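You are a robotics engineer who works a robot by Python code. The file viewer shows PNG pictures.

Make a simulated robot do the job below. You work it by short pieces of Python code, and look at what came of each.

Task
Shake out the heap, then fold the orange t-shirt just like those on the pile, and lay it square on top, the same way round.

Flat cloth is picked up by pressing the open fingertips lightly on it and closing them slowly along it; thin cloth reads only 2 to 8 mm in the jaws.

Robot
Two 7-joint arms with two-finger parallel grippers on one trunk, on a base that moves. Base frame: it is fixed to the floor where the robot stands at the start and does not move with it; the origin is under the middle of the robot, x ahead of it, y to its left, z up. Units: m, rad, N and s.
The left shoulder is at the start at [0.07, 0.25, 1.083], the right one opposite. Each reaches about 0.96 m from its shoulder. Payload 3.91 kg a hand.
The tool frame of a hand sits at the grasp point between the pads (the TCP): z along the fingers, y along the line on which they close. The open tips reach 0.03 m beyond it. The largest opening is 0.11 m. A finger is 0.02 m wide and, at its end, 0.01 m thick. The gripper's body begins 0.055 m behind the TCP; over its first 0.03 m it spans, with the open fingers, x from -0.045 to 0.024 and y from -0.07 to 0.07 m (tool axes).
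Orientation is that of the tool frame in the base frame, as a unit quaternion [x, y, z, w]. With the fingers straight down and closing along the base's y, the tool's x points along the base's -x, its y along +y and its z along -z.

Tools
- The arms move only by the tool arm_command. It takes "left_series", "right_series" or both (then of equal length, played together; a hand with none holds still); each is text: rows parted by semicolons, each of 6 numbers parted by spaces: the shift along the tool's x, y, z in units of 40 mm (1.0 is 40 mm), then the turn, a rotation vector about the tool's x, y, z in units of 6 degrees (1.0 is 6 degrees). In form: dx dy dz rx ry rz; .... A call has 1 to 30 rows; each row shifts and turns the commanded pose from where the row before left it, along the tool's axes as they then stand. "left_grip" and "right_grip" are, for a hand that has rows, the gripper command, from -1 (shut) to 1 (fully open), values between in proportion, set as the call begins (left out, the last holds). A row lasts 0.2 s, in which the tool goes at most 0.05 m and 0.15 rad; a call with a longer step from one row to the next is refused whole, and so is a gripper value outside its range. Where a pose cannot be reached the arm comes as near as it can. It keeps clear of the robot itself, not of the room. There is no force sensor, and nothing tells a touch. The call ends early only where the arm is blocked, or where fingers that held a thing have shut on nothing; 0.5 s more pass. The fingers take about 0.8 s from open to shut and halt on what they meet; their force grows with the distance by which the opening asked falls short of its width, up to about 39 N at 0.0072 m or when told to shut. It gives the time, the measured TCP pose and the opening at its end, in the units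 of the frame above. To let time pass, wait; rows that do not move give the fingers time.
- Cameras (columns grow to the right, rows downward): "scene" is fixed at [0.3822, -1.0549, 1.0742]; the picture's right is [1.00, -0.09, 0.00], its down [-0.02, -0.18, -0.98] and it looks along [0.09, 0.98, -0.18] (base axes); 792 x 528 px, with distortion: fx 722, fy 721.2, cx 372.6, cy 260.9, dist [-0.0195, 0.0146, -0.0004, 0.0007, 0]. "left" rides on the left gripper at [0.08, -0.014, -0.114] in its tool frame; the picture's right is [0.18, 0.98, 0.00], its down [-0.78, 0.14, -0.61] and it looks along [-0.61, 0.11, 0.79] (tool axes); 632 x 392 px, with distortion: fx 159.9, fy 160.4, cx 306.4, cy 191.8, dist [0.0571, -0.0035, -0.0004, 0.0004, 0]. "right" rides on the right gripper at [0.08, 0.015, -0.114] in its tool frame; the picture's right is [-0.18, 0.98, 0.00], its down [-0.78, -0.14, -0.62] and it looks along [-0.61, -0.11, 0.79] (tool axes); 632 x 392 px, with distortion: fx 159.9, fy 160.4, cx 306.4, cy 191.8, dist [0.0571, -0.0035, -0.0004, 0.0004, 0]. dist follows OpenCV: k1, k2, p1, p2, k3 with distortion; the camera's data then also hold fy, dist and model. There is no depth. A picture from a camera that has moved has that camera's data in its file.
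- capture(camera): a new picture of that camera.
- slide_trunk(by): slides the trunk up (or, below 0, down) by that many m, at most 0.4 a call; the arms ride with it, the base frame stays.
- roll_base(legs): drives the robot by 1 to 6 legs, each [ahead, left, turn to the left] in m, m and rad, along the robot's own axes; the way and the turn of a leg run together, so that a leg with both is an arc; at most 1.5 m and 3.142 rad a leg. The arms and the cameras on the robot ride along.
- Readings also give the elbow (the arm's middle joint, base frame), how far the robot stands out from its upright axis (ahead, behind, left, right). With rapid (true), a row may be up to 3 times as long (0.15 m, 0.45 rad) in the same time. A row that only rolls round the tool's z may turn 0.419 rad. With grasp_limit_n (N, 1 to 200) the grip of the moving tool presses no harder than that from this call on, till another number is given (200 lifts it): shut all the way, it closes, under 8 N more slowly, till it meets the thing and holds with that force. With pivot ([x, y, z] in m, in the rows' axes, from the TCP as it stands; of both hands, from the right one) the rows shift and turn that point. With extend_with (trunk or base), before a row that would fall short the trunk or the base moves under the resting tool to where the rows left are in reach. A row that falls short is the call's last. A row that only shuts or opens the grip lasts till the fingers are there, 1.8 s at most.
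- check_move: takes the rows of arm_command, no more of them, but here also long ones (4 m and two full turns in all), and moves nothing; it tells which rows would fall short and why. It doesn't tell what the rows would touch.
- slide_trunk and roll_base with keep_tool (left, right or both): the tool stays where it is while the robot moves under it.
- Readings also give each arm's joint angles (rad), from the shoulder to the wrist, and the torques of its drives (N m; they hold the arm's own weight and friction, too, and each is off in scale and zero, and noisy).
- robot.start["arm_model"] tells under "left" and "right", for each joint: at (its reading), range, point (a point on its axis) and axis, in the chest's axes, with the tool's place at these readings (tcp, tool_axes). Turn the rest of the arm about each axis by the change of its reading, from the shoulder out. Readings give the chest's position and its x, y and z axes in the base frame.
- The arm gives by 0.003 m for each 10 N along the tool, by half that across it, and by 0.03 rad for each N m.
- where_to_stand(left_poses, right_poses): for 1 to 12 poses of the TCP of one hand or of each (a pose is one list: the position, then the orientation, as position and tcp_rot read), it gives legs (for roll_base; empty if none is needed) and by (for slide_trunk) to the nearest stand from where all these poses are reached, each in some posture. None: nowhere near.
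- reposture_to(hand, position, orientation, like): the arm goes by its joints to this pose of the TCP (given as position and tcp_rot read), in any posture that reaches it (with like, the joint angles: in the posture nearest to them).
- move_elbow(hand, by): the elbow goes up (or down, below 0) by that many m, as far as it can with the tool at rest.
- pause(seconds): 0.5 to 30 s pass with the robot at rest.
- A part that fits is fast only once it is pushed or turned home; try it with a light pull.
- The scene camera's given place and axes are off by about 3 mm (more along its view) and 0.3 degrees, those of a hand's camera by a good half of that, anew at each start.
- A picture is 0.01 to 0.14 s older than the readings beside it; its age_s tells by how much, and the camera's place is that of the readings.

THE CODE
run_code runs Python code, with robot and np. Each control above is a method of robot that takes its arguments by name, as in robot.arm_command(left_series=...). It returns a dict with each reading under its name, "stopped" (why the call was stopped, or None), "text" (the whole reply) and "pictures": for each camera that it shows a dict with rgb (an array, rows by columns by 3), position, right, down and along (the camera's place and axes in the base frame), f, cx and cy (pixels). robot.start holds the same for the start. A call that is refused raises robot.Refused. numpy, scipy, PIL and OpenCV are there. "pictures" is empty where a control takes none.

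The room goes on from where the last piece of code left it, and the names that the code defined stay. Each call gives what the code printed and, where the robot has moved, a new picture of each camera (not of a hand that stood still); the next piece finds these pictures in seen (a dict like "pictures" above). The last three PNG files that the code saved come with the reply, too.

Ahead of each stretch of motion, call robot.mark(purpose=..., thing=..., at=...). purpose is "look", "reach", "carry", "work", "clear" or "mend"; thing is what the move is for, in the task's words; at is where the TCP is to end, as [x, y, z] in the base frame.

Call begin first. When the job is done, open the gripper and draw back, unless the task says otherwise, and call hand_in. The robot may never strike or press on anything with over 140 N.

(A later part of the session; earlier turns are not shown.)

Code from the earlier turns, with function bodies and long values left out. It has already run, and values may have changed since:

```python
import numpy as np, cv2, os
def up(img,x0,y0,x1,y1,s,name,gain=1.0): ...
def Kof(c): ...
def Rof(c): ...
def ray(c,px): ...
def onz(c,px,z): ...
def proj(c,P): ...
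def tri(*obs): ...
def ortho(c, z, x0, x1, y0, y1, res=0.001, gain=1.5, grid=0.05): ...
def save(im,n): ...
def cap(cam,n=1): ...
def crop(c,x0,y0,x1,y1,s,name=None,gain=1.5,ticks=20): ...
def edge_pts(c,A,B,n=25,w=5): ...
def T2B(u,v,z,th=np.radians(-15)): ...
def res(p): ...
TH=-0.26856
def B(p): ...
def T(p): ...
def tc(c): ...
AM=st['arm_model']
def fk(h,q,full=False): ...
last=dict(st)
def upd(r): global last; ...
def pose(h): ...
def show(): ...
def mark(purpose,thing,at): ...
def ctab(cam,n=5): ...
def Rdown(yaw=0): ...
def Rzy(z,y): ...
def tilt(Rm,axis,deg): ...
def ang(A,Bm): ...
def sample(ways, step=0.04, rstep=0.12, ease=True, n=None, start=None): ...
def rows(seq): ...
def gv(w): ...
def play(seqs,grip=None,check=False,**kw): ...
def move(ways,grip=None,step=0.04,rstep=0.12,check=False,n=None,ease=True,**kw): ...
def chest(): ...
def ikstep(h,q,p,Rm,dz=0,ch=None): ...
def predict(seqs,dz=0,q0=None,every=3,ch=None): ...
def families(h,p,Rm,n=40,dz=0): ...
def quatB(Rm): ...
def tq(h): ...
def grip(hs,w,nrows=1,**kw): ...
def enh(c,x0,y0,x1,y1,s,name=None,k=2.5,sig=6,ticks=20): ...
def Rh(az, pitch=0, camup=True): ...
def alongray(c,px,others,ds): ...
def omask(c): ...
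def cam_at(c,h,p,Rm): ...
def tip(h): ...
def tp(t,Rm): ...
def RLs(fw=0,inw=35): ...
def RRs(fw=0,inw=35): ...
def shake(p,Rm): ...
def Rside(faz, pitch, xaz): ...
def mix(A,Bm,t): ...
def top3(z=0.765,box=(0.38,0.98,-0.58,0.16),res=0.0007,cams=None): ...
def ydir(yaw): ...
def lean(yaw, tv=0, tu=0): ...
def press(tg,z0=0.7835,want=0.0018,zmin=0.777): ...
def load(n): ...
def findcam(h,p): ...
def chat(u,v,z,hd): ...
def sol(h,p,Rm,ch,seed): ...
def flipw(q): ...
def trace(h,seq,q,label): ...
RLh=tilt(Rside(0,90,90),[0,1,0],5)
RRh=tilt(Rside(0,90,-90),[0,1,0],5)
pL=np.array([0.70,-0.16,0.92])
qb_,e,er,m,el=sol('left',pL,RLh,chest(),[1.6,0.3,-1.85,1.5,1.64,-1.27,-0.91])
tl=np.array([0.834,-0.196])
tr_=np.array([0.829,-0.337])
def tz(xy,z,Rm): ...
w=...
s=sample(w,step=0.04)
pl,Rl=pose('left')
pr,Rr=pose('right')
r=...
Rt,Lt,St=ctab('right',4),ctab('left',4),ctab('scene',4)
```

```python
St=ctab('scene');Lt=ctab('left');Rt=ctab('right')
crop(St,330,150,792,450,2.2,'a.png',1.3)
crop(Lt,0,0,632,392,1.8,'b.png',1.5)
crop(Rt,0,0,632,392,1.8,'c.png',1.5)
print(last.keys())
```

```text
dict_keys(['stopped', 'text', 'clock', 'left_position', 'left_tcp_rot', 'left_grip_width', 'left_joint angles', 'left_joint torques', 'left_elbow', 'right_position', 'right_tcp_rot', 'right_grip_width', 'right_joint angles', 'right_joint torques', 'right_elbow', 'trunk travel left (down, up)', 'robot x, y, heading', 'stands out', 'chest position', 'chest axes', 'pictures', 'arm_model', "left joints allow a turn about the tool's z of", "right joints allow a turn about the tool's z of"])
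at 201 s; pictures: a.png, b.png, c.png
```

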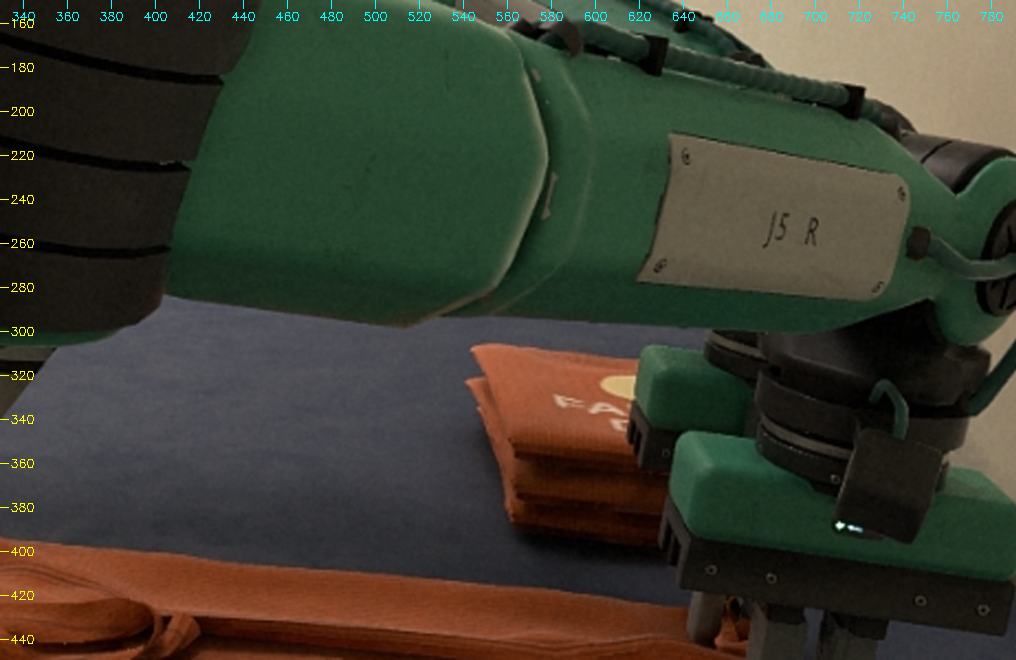

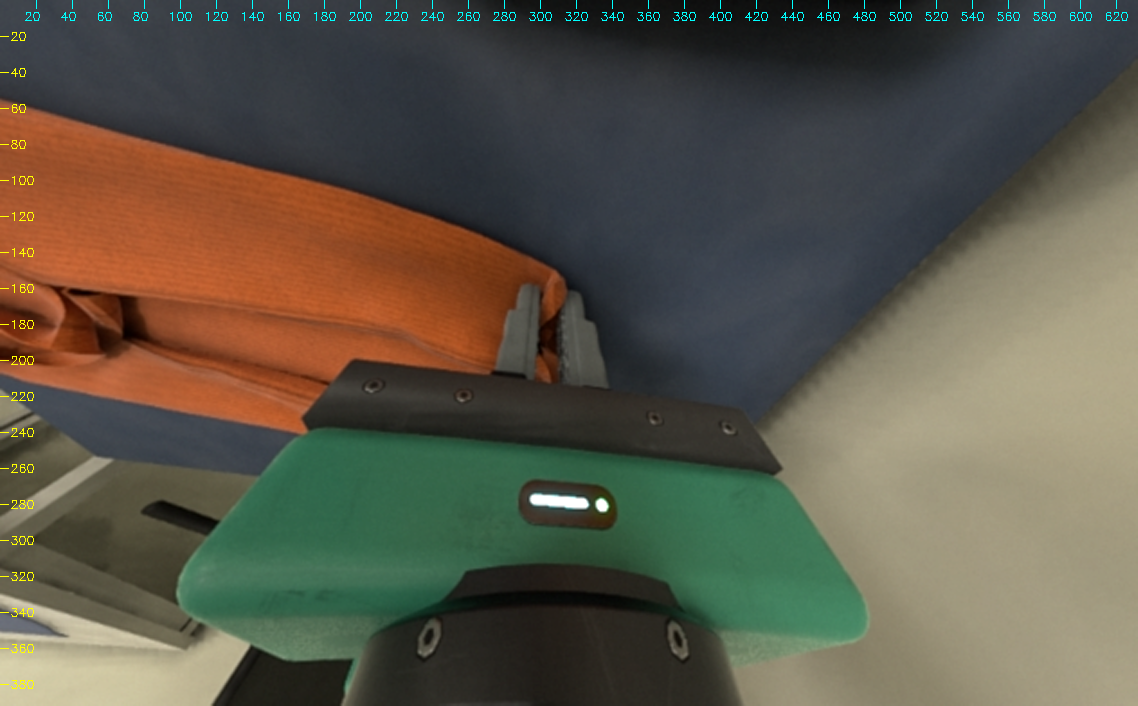

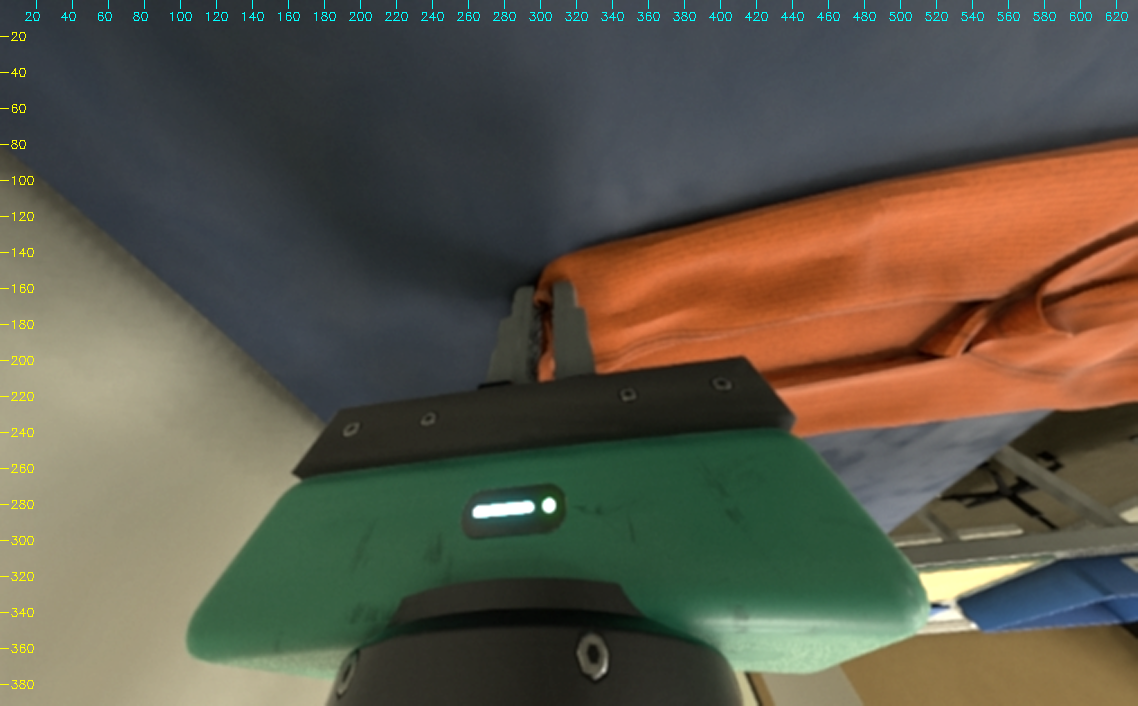

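```python
print(tip('left').round(4),tip('right').round(4))
print(Rside(0,50,90).round(2), RLh.round(2), RRh.round(2), sep='\n')
RL=lambda p:Rside(0,p,90); RR=lambda p:Rside(0,p,-90)
c0=chest(); c1=(c0[0]+np.array([-0.2,0,0]),c0[1])
for h,Rf,v in (('left',RL,-0.19),('right',RR,-0.327)):
    seq=[('now',pose(h),c0),('up',tp([0.80,v,0.80],Rf(88)),c0),('up2',tp([0.715,v,0.895],Rf(72)),c0),('back',tp([0.515,v+.005,0.895],Rf(72)),c1),('dn',tp([0.45,v+.012,0.835],Rf(60)),c1),('end',tp([0.41,v+.015,0.778],Rf(50)),c1),('brush',tp([0.36,v+.015,0.772],Rf(50)),c1)]
    trace(h,seq,last[h+'_joint angles'],'')
print(np.round(AM['left']['range'],2))
```

```text
[ 0.816  -0.1949  0.7557] [ 0.8105 -0.3307  0.7562]
[[ 0.    0.77  0.64]
 [ 1.   -0.    0.  ]
 [ 0.    0.64 -0.77]]
[[ 0.    1.   -0.09]
 [ 1.   -0.    0.  ]
 [-0.   -0.09 -1.  ]]
[[ 0.   -1.   -0.09]
 [-1.   -0.    0.  ]
 [-0.    0.09 -1.  ]]
left 
  now      [ 1.4   0.12 -1.84  0.94  1.67 -1.3  -0.76] margin 0.52 elb [0.59 0.05 1.09] 
  up       [ 1.49  0.22 -1.86  1.22  1.57 -1.24 -0.56] margin 0.63 elb [0.59 0.1  1.13] 
  up2      [ 1.69  0.38 -1.88  1.82  1.29 -1.25 -0.07] margin 0.68 elb [0.57 0.16 1.21] 
  back     [ 1.69  0.39 -1.89  1.82  1.29 -1.25 -0.07] margin 0.68 elb [0.37 0.16 1.21] 
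  dn       [ 1.59  0.4  -2.01  2.08  0.83 -1.31  0.32] margin 0.44 elb [0.37 0.16 1.17] 
  end      [ 1.44  0.34 -2.14  2.14  0.46 -1.46  0.55] margin 0.37 elb [0.37 0.14 1.11] 
  brush    [ 1.39  0.3  -2.17  2.23  0.41 -1.58  0.63] margin 0.29 elb [0.37 0.13 1.09] 
right 
  now      [ 1.24  0.31 -1.51  1.09  1.38 -1.46 -0.78] margin 0.55 elb [ 0.56 -0.58  1.05] 
  up       [ 1.29  0.4  -1.51  1.32  1.31 -1.44 -0.64] margin 0.57 elb [ 0.56 -0.61  1.07] 
  up2      [ 1.37  0.59 -1.5   1.9   1.1  -1.51 -0.25] margin 0.50 elb [ 0.53 -0.68  1.1 ] 
  back     [ 1.37  0.58 -1.5   1.9   1.1  -1.51 -0.25] margin 0.50 elb [ 0.34 -0.68  1.1 ] 
  dn       [ 1.24  0.6  -1.64  2.14  0.68 -1.51  0.02] margin 0.38 elb [ 0.32 -0.68  1.06] 
  end      [ 1.1   0.58 -1.79  2.19  0.28 -1.55  0.19] margin 0.32 elb [ 0.3  -0.68  1.01] 
  brush    [ 1.04  0.56 -1.84  2.28  0.19 -1.66  0.25] margin 0.23 elb [ 0.29 -0.67  0.99] 
[[-1.15  2.97]
 [-0.4   2.57]
 [-2.57  2.57]
 [ 0.03  2.51]
 [-2.86  2.86]
 [-2.01  2.01]
 [-3.    3.  ]]
at 201 s; pictures: none, as the robot has not moved
```

```python
print(proj(Rt,np.array([[0.3,-0.68,1.0],[0.3,-0.68,0.8],[0.32,-0.57,0.0],[-0.3,-0.226,0.0]])))
crop(Rt,420,180,632,392,4.5,'c.png',1.5)
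crop(St,0,0,792,528,1.3,'a.png',1.3)
p=robot.start['pictures']
save(np.vstack([crop(p['right'],0,0,632,392,1.5,None,1.5),crop(p['left'],0,0,632,392,1.5,None,1.5)]),'b.png')
```

```text
[[-1000.         -1000.        ]
 [-1000.         -1000.        ]
 [  414.00341398   -33.82886839]
 [  543.08771867    48.55544564]]
at 201 s; pictures: c.png, a.png, b.png
```

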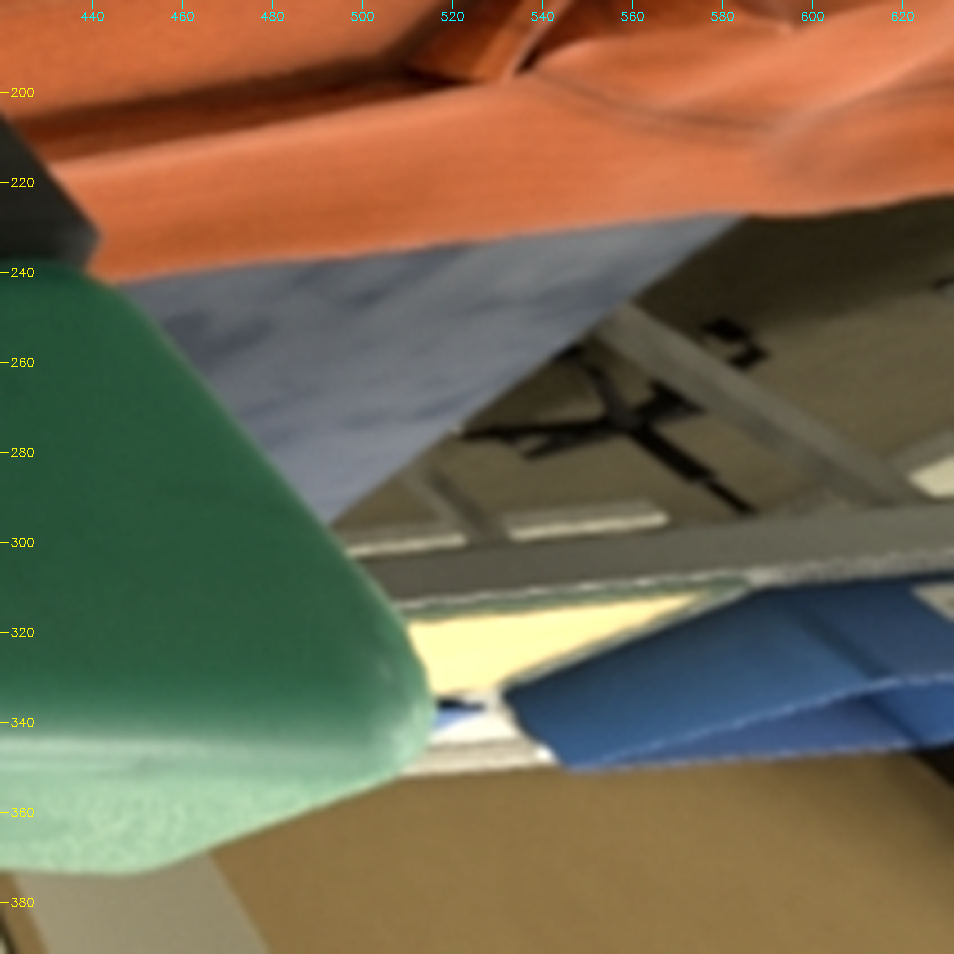

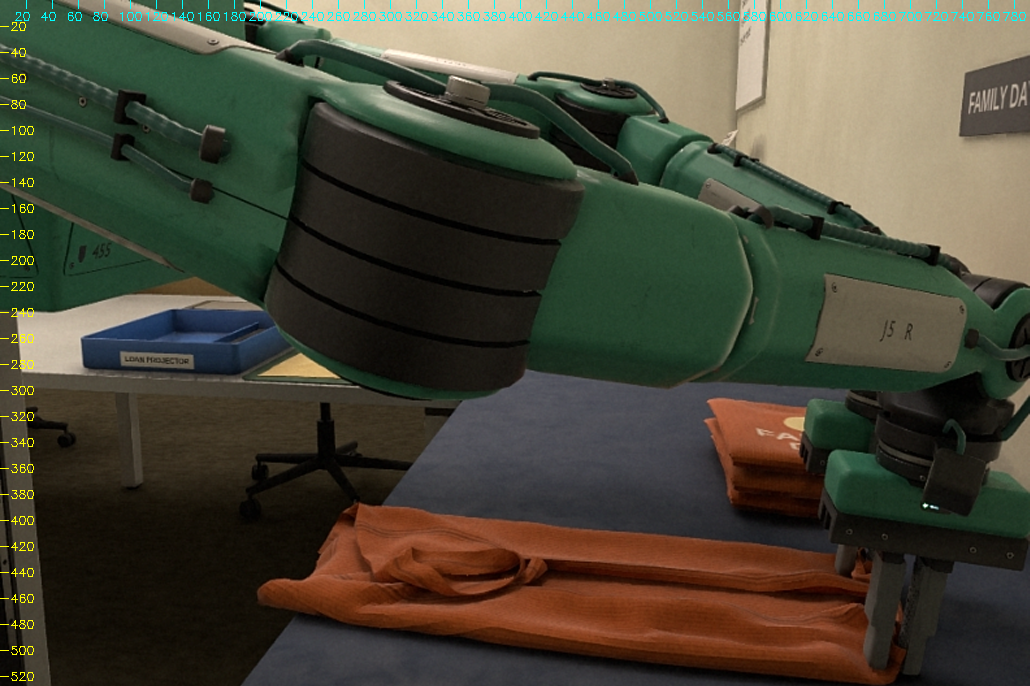

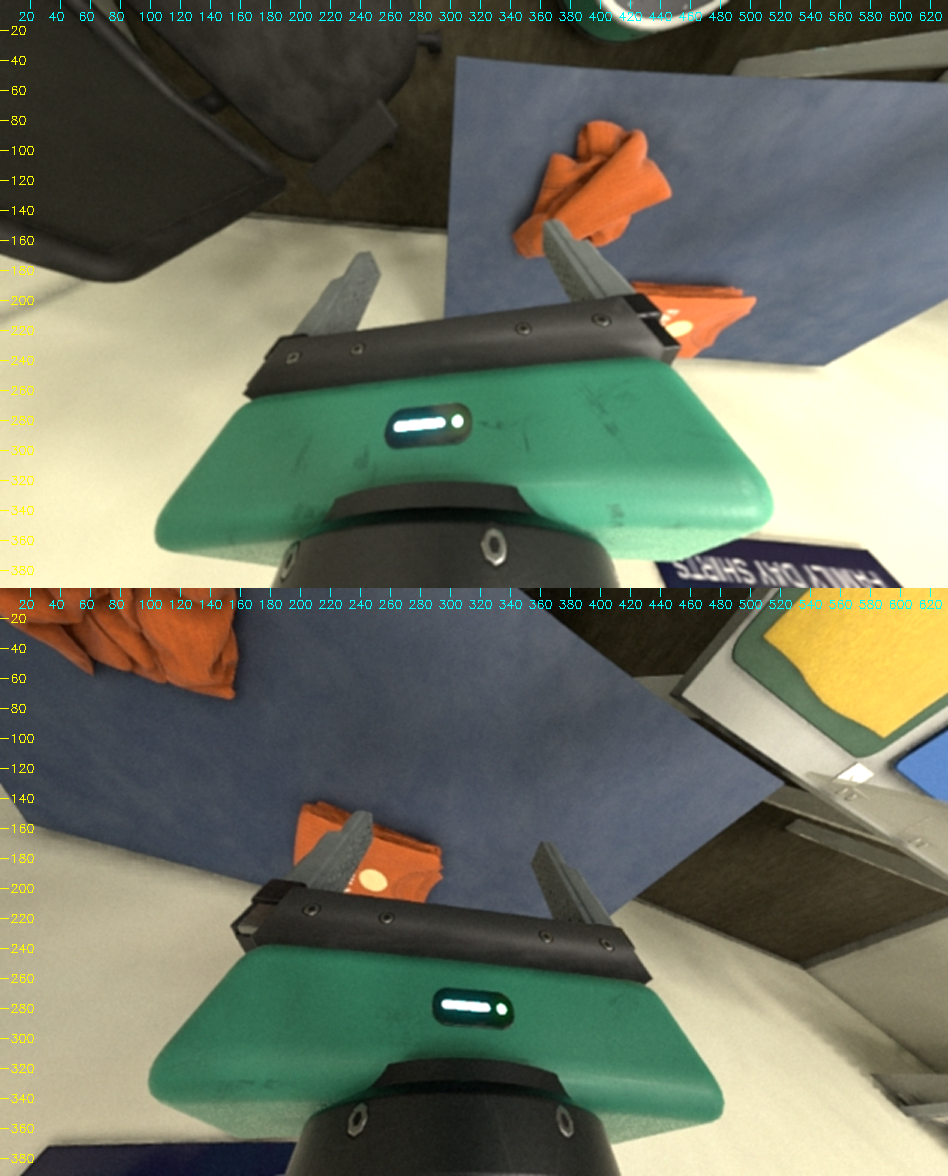

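```python
c=tc(robot.start['pictures']['right']); print(c['position'])
for px in [(187,120),(80,183),(0,168),(60,0),(130,65),(210,105),(285,28)]:
    print(px,[ (z,onz(c,px,z).round(2)[:2]) for z in (0.5,0.8,1.0,1.1)])
```

```text
[ 0.43777465 -0.46687502  1.1941    ]
(187, 120) [(0.5, array([ 0.66, -0.93])), (0.8, array([ 0.56, -0.73])), (1.0, array([ 0.5, -0.6])), (1.1, array([ 0.47, -0.53]))]
(80, 183) [(0.5, array([ 1.01, -1.53])), (0.8, array([ 0.76, -1.07])), (1.0, array([ 0.6 , -0.77])), (1.1, array([ 0.52, -0.61]))]
(0, 168) [(0.5, array([ 0.95, -1.79])), (0.8, array([ 0.73, -1.22])), (1.0, array([ 0.58, -0.84])), (1.1, array([ 0.51, -0.65]))]
(60, 0) [(0.5, array([ 0.39, -1.13])), (0.8, array([ 0.41, -0.84])), (1.0, array([ 0.42, -0.65])), (1.1, array([ 0.43, -0.56]))]
(130, 65) [(0.5, array([ 0.5 , -1.04])), (0.8, array([ 0.48, -0.79])), (1.0, array([ 0.46, -0.63])), (1.1, array([ 0.45, -0.54]))]
(210, 105) [(0.5, array([ 0.59, -0.82])), (0.8, array([ 0.53, -0.67])), (1.0, array([ 0.48, -0.57])), (1.1, array([ 0.46, -0.52]))]
(285, 28) [(0.5, array([ 0.37, -0.54])), (0.8, array([ 0.4 , -0.51])), (1.0, array([ 0.42, -0.49])), (1.1, array([ 0.43, -0.48]))]
at 201 s; pictures: none, as the robot has not moved
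```

```python
mark('work','orange t-shirt: fold in half, hem to shoulders',tp([0.407,-0.24,0.778],RL(50))[0])
st={h:(pose(h)[0]-np.array([0,0,0.0037]),pose(h)[1]) for h in('left','right')}
ways={'left':[tp([0.808,-0.194,0.79],RL(92)),tp([0.775,-0.192,0.85],RL(83)),tp([0.718,-0.188,0.895],RL(72))],
      'right':[tp([0.802,-0.331,0.79],RR(92)),tp([0.768,-0.329,0.85],RR(83)),tp([0.709,-0.325,0.895],RR(72))]}
sq=sample(ways,0.022,0.08,start=st)
r=play(sq,grip={'left':0,'right':0},grasp_limit_n=20)
show()
St=ctab('scene');Lt=ctab('left');Rt=ctab('right')
crop(St,160,250,792,528,1.8,'a.png',1.3)
crop(Lt,0,0,480,300,2.2,'b.png',1.5)
crop(Rt,152,0,632,300,2.2,'c.png',1.5)
```

```text
left p [ 0.7084 -0.1885  0.924 ] z [ 0.31  0.   -0.95] y [0.95 0.   0.31] w 0.0045 q [ 1.72  0.39 -1.9   1.83  1.3  -1.23 -0.06] elb [0.57 0.16 1.22]
right p [ 0.6992 -0.3253  0.9237] z [ 0.31 -0.   -0.95] y [-0.95 -0.   -0.31] w 0.0047 q [ 1.38  0.59 -1.51  1.94  1.09 -1.52 -0.22] elb [ 0.53 -0.68  1.1 ]
clock 203.7 stopped None chest [ 0.129 -0.228  1.168]
at 204 s; pictures: scene, right, left, a.png, b.png, c.png
```

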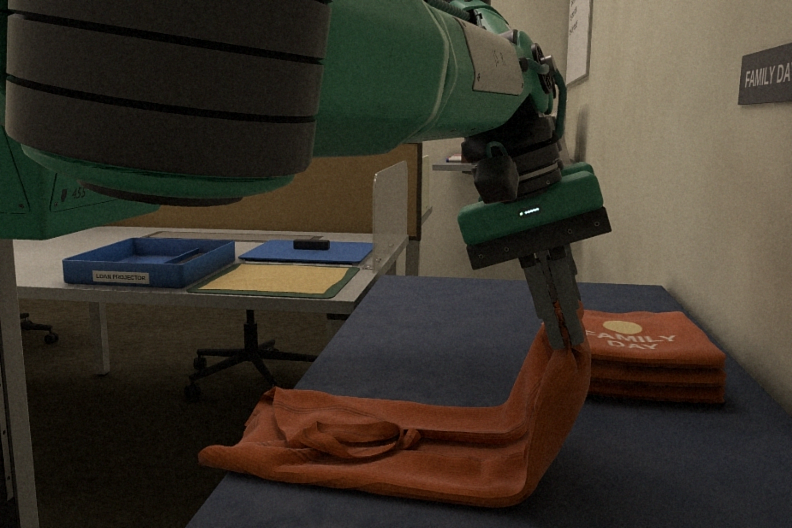

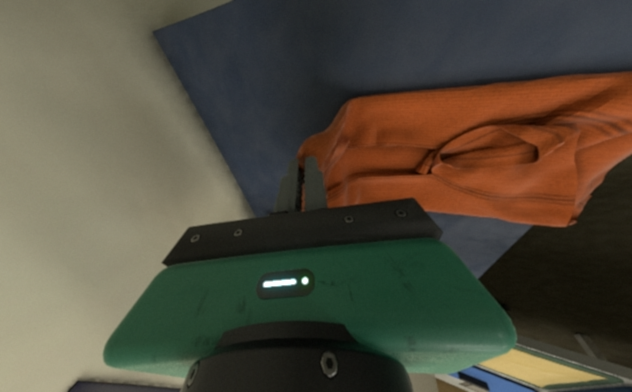

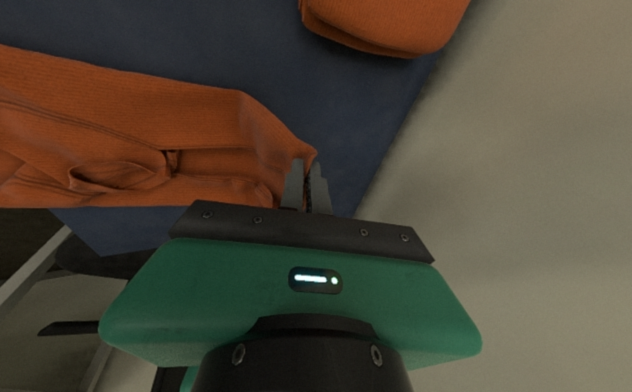

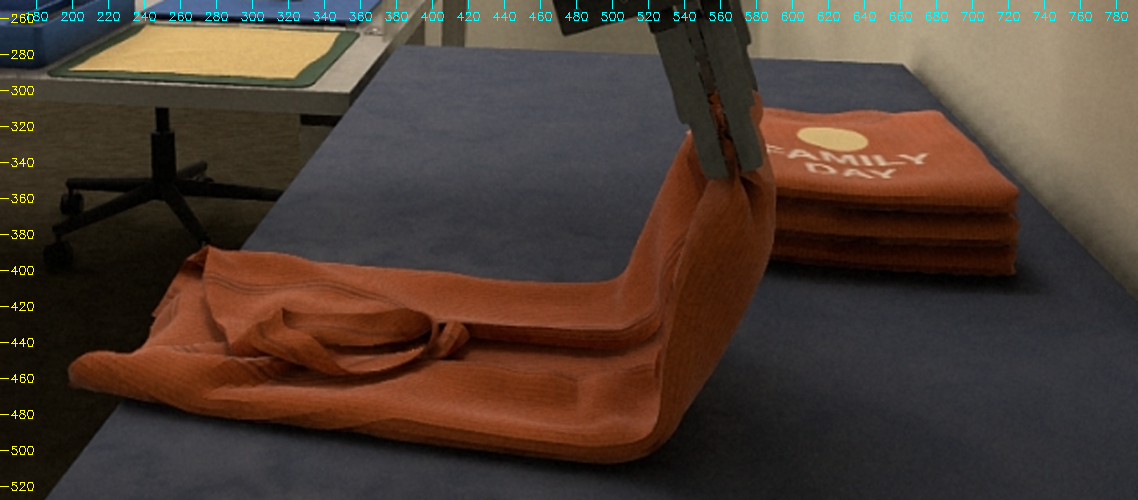

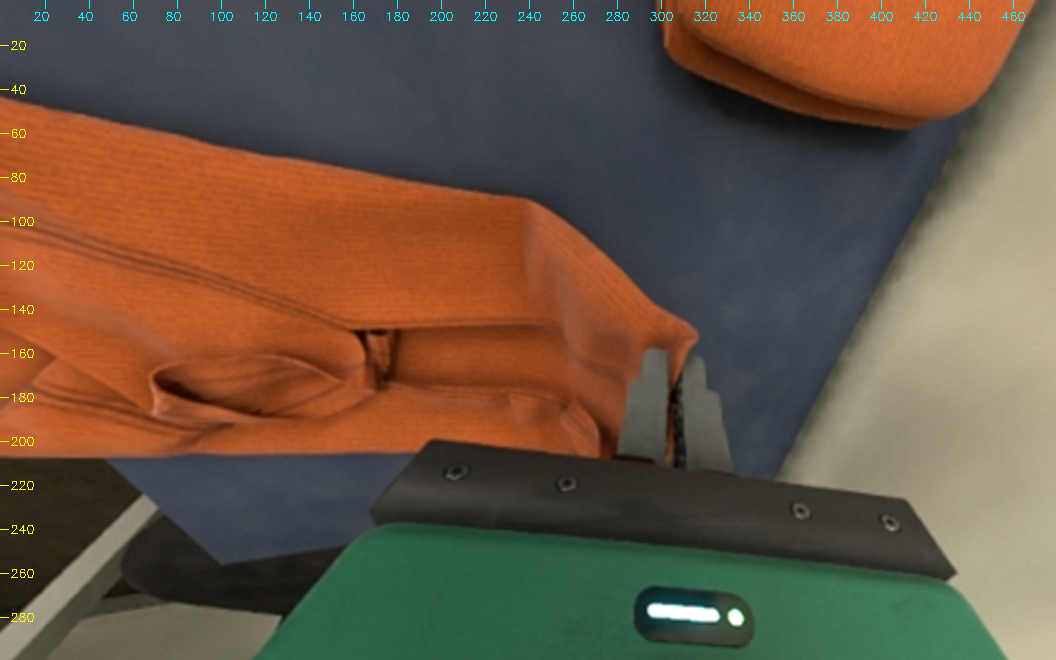

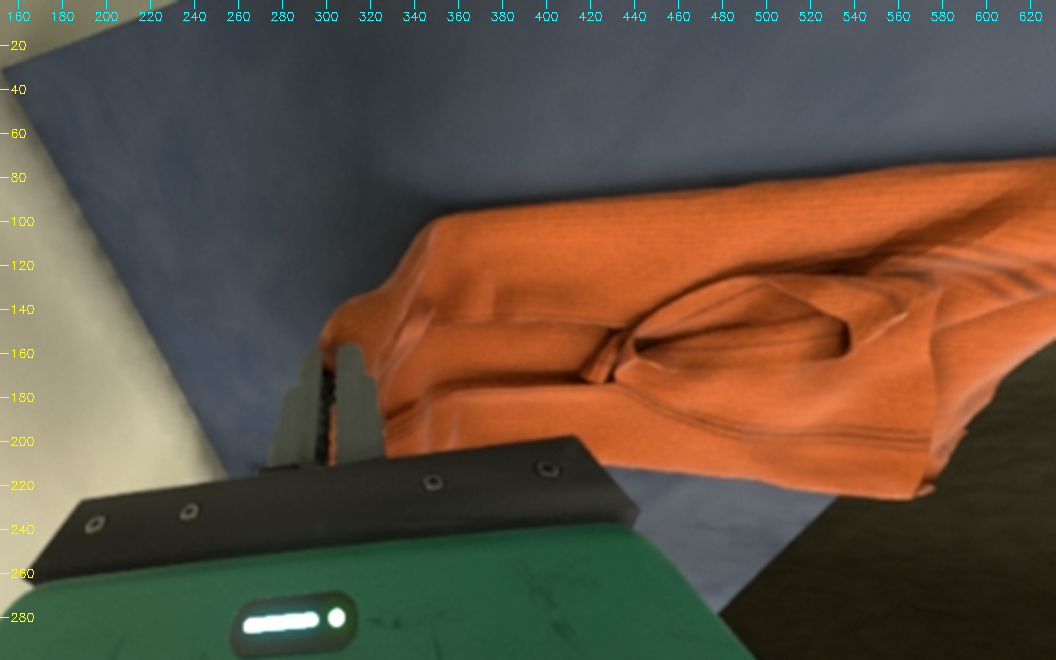

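```python
r=upd(robot.roll_base(legs=[[-0.2,0.008,0]])); print(r['stopped'],r['robot x, y, heading'],T([*r['robot x, y, heading'][:2],0]).round(3), np.degrees(r['robot x, y, heading'][2]-TH))
show(); print(tip('left').round(4),tip('right').round(4))
St=ctab('scene');Lt=ctab('left');Rt=ctab('right')
crop(St,160,250,792,528,1.8,'a.png',1.3)
crop(Lt,0,0,480,300,2.2,'b.png',1.5)
crop(Rt,152,0,632,300,2.2,'c.png',1.5)
```

```text
None [-0.1331, -0.1888, -0.264] [-0.078 -0.217  0.   ] 0.26126875457965587
left p [ 0.5087 -0.1814  0.9218] z [ 0.31  0.   -0.95] y [0.95 0.   0.31] w 0.0045 q [ 1.71  0.39 -1.91  1.82  1.3  -1.23 -0.06] elb [0.36 0.16 1.22]
right p [ 0.4993 -0.3186  0.9207] z [ 0.31 -0.   -0.95] y [-0.95 -0.   -0.31] w 0.0047 q [ 1.38  0.58 -1.51  1.93  1.09 -1.51 -0.22] elb [ 0.33 -0.67  1.1 ]
clock 205.4 stopped None chest [-0.071 -0.22   1.167]
[ 0.5178 -0.1813  0.8932] [ 0.5086 -0.3187  0.8922]
at 206 s; pictures: scene, right, left, a.png, b.png, c.png
```

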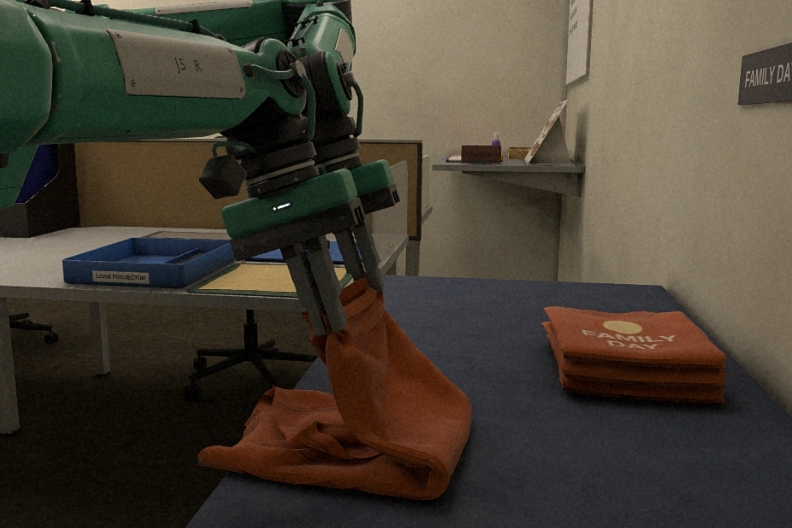

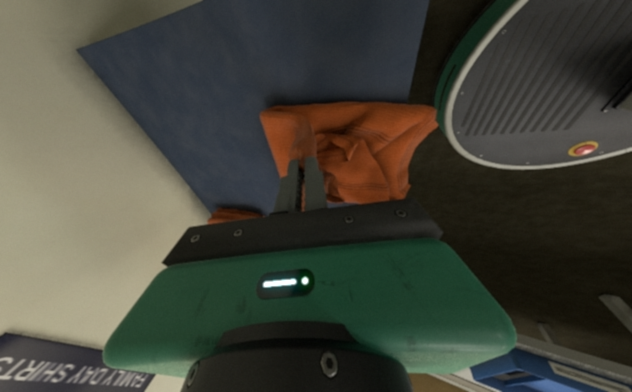

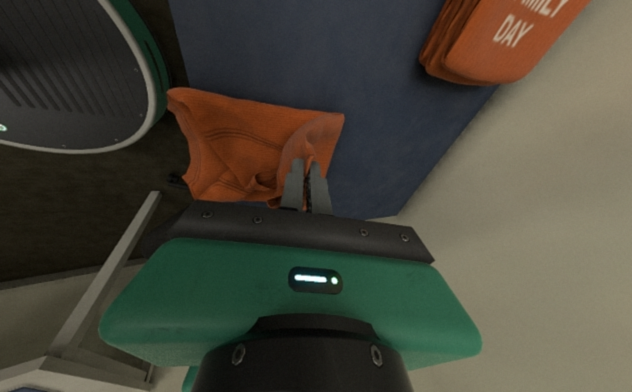

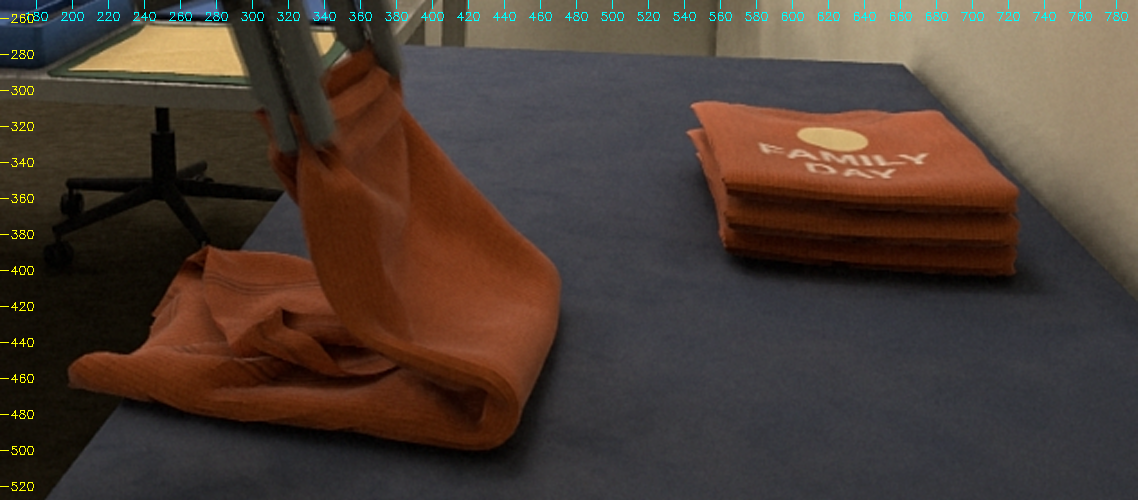

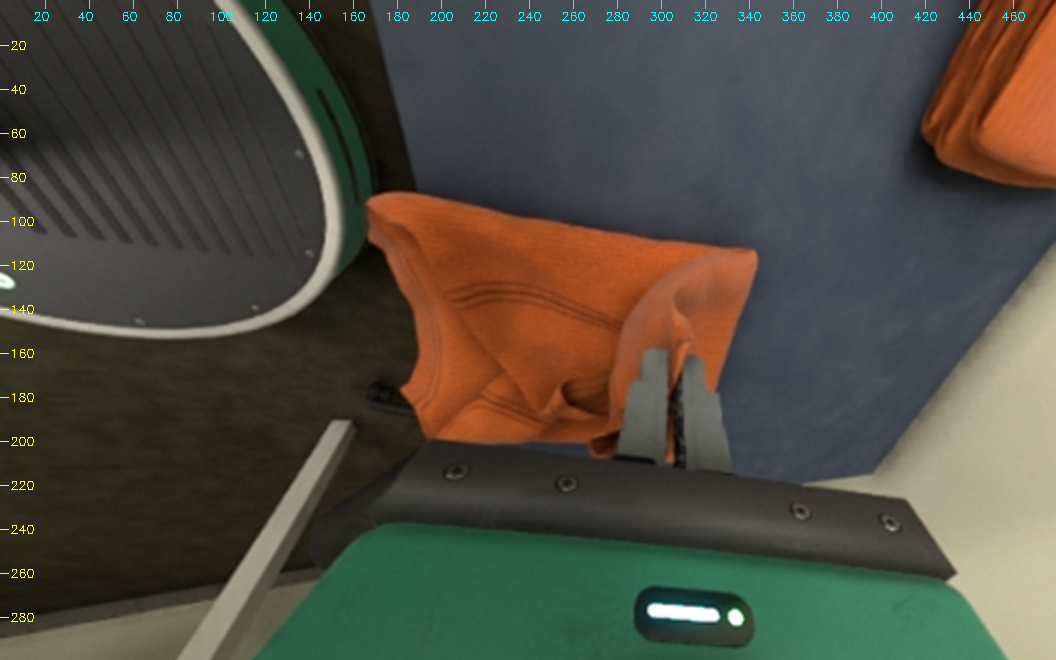

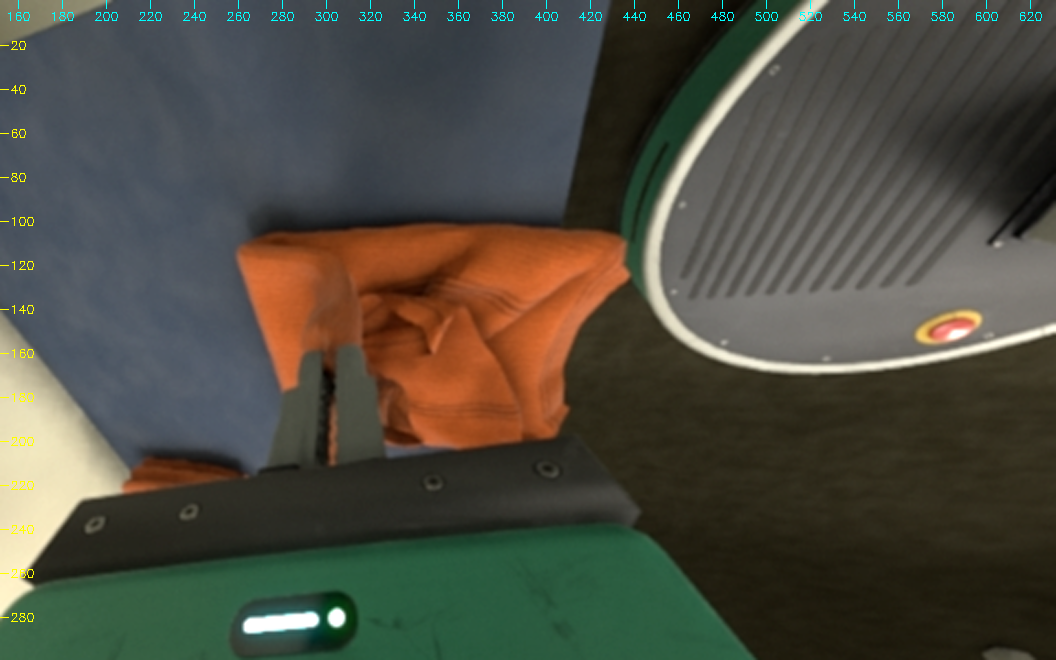

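```python
top3(0.768,(0.32,0.68,-0.42,-0.08),0.0005)
print('R shoulder',tri((St,(199,456)),(Rt,(436,109))), 'L shoulder',tri((St,(273,388)),(Lt,(167,93))))
print('fold L',tri((St,(470,405)),(Lt,(343,115))),'fold R',tri((St,(447,478)),(Rt,(260,115))))
```

```text
R shoulder (array([ 0.3763, -0.3251,  0.7691]), [0.0017, 0.0017]) L shoulder (array([ 0.3879, -0.1568,  0.7763]), [0.0043, 0.0043])
fold L (array([ 0.6176, -0.1556,  0.7699]), [0.0009, 0.0009]) fold R (array([ 0.6116, -0.3511,  0.7851]), [0.0039, 0.0039])
at 206 s; pictures: a.png, b.png, c.png
```

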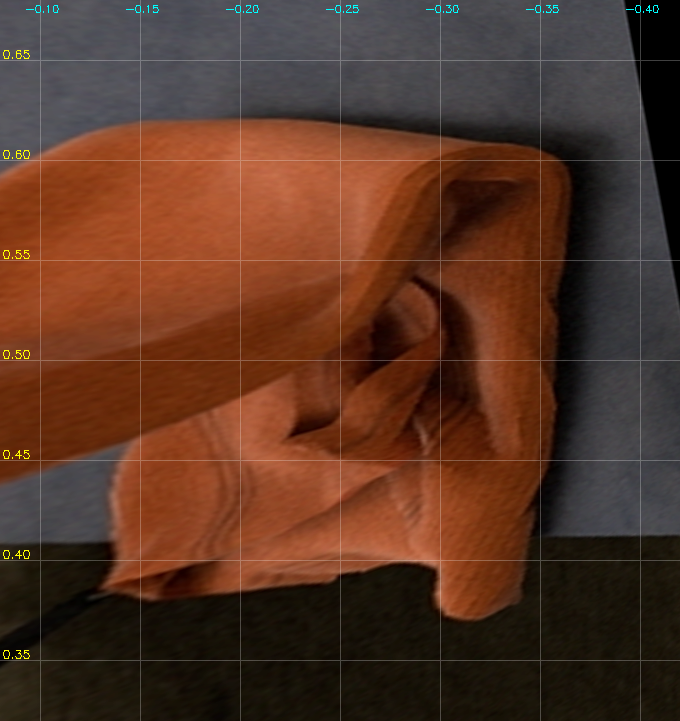

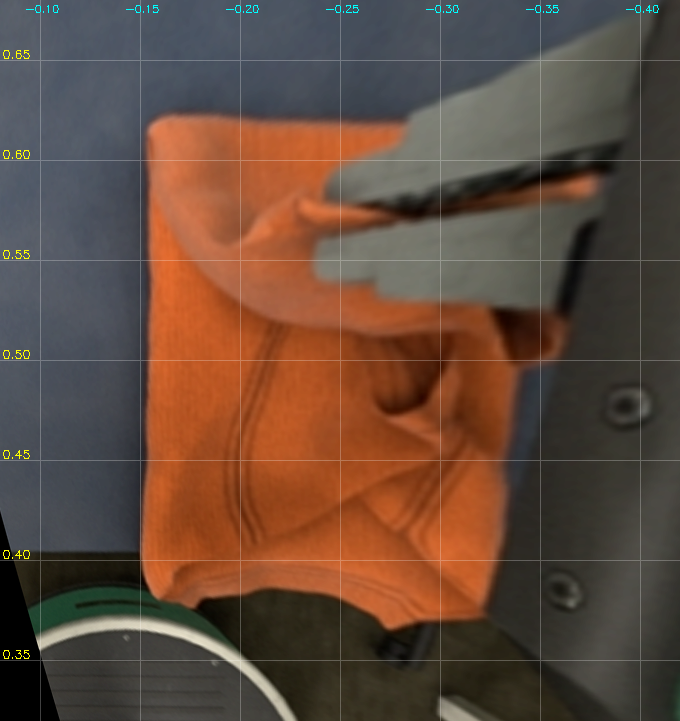

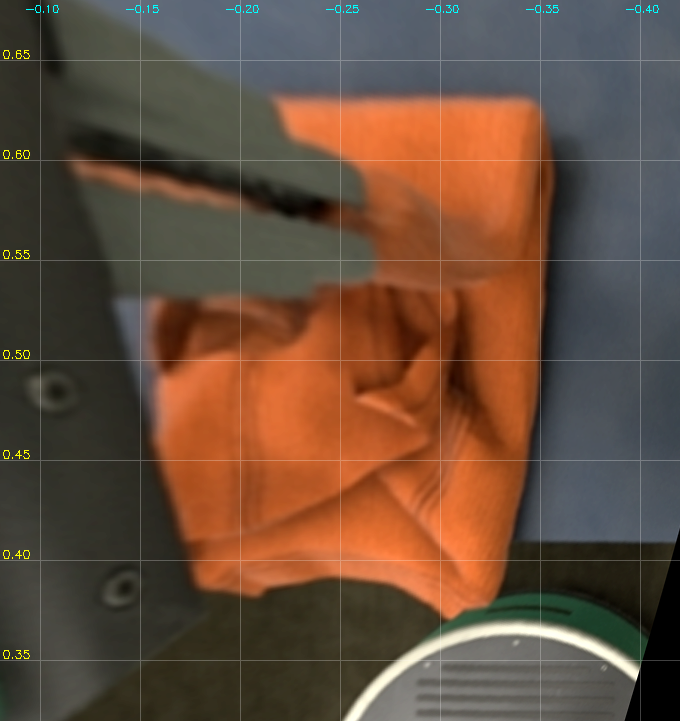

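```python
enh(St,270,250,490,510,4,'a.png',k=1.5)
enh(Lt,230,110,350,220,8,'b.png',k=1.5)
enh(Rt,260,110,380,220,8,'c.png',k=1.5)
```

```text
at 206 s; pictures: a.png, b.png, c.png
```

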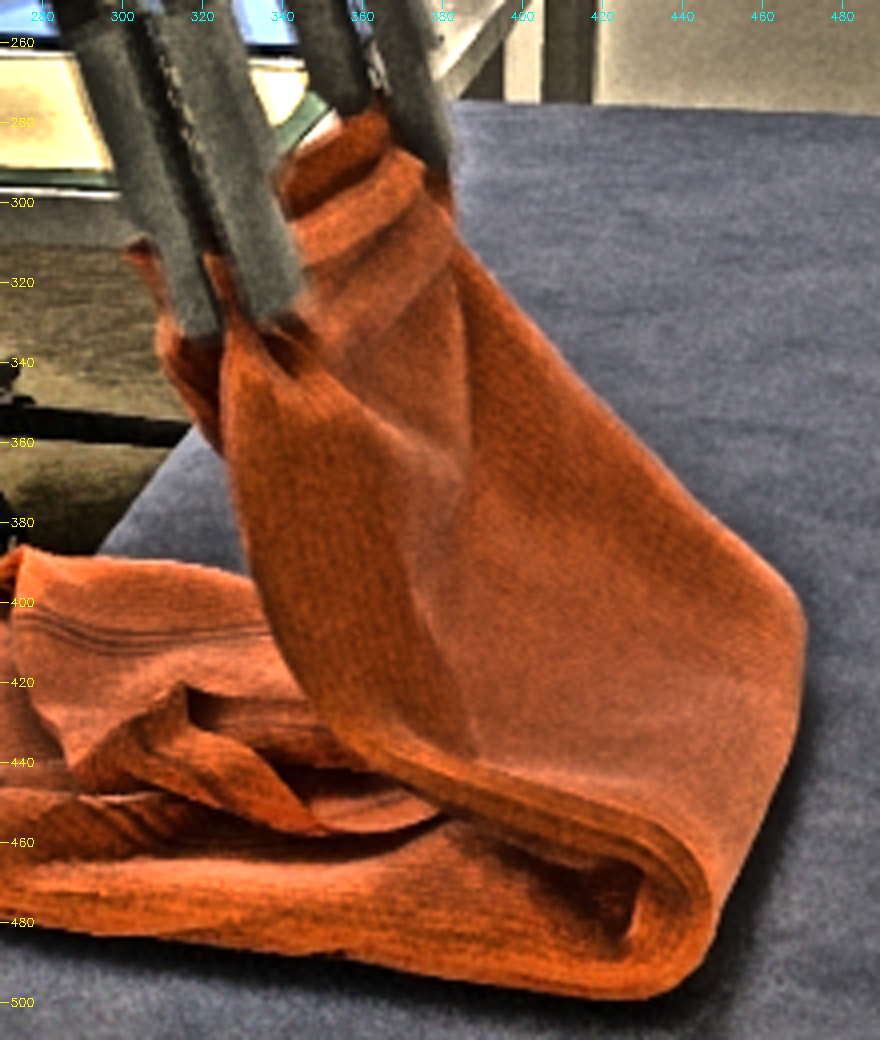

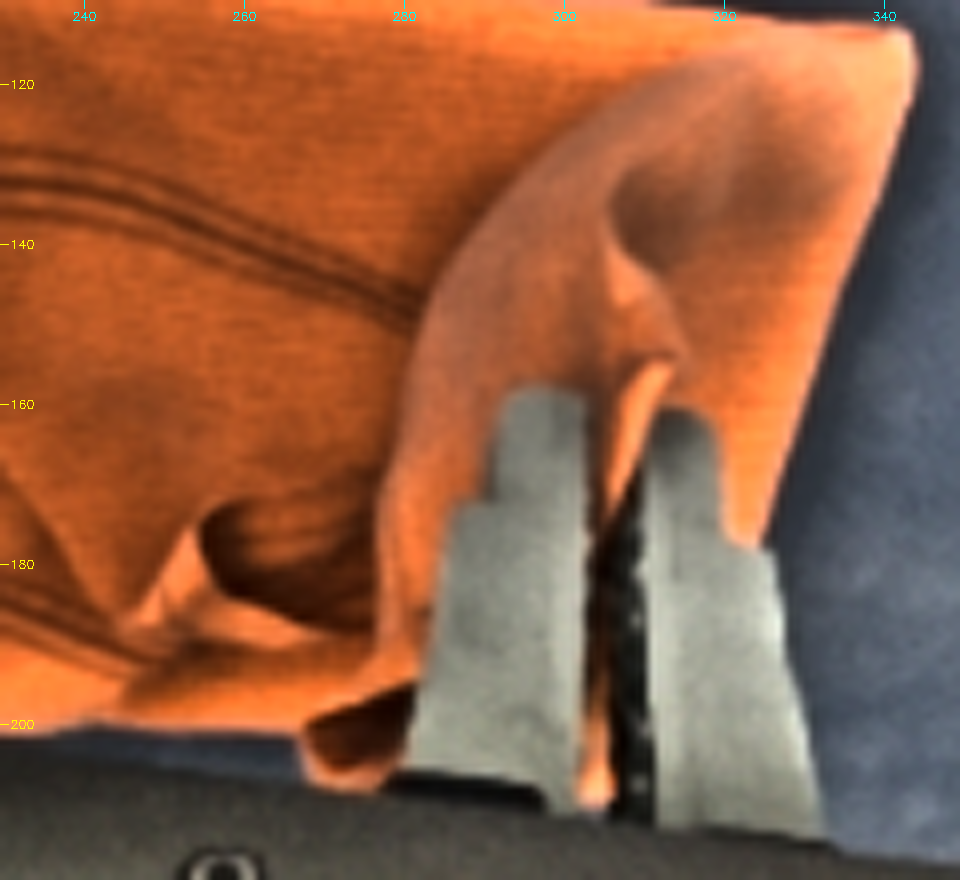

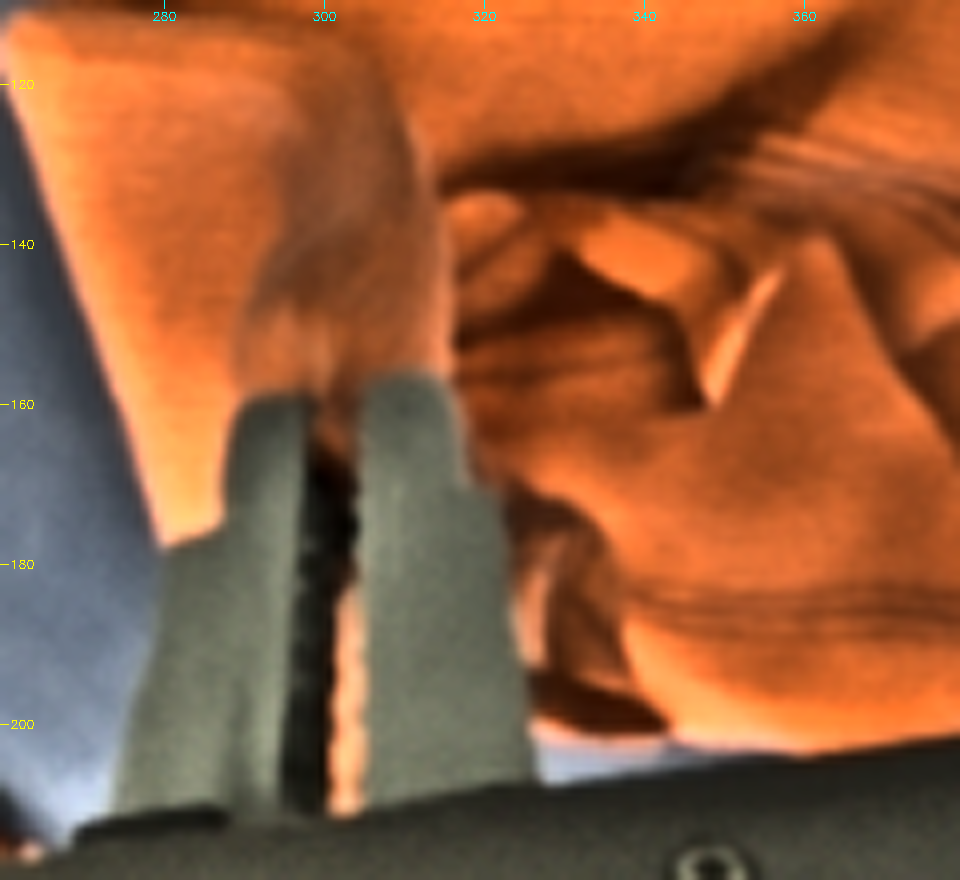

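```python
ways={'left':[tp([0.475,-0.177,0.875],RL(66)),tp([0.440,-0.173,0.84],RL(58)),tp([0.420,-0.171,0.808],RL(52)),tp([0.413,-0.170,0.789],RL(50))],
      'right':[tp([0.465,-0.316,0.875],RR(66)),tp([0.430,-0.313,0.84],RR(58)),tp([0.410,-0.311,0.808],RR(52)),tp([0.403,-0.310,0.789],RR(50))]}
r=move(ways,step=0.02,rstep=0.08)
show(); print(tip('left').round(4),tip('right').round(4))
St=ctab('scene');Lt=ctab('left');Rt=ctab('right')
enh(St,160,330,490,528,3.4,'a.png',k=1.2)
enh(Lt,170,40,480,240,3.4,'b.png',k=1.2)
enh(Rt,130,40,440,240,3.4,'c.png',k=1.2)
```

```text
left p [ 0.391  -0.1704  0.8134] z [ 0.64 -0.   -0.77] y [0.77 0.   0.64] w 0.0043 q [ 1.51  0.32 -2.16  2.16  0.5  -1.46  0.58] elb [0.37 0.14 1.13]
right p [ 0.3822 -0.31    0.8133] z [ 0.65 -0.   -0.76] y [-0.76  0.   -0.65] w 0.0047 q [ 1.13  0.58 -1.8   2.24  0.29 -1.59  0.21] elb [ 0.3  -0.67  1.01]
clock 209.3 stopped None chest [-0.075 -0.221  1.167]
[ 0.4104 -0.1705  0.7904] [ 0.4015 -0.3101  0.7904]
at 209 s; pictures: scene, right, left, a.png, b.png, c.png
```

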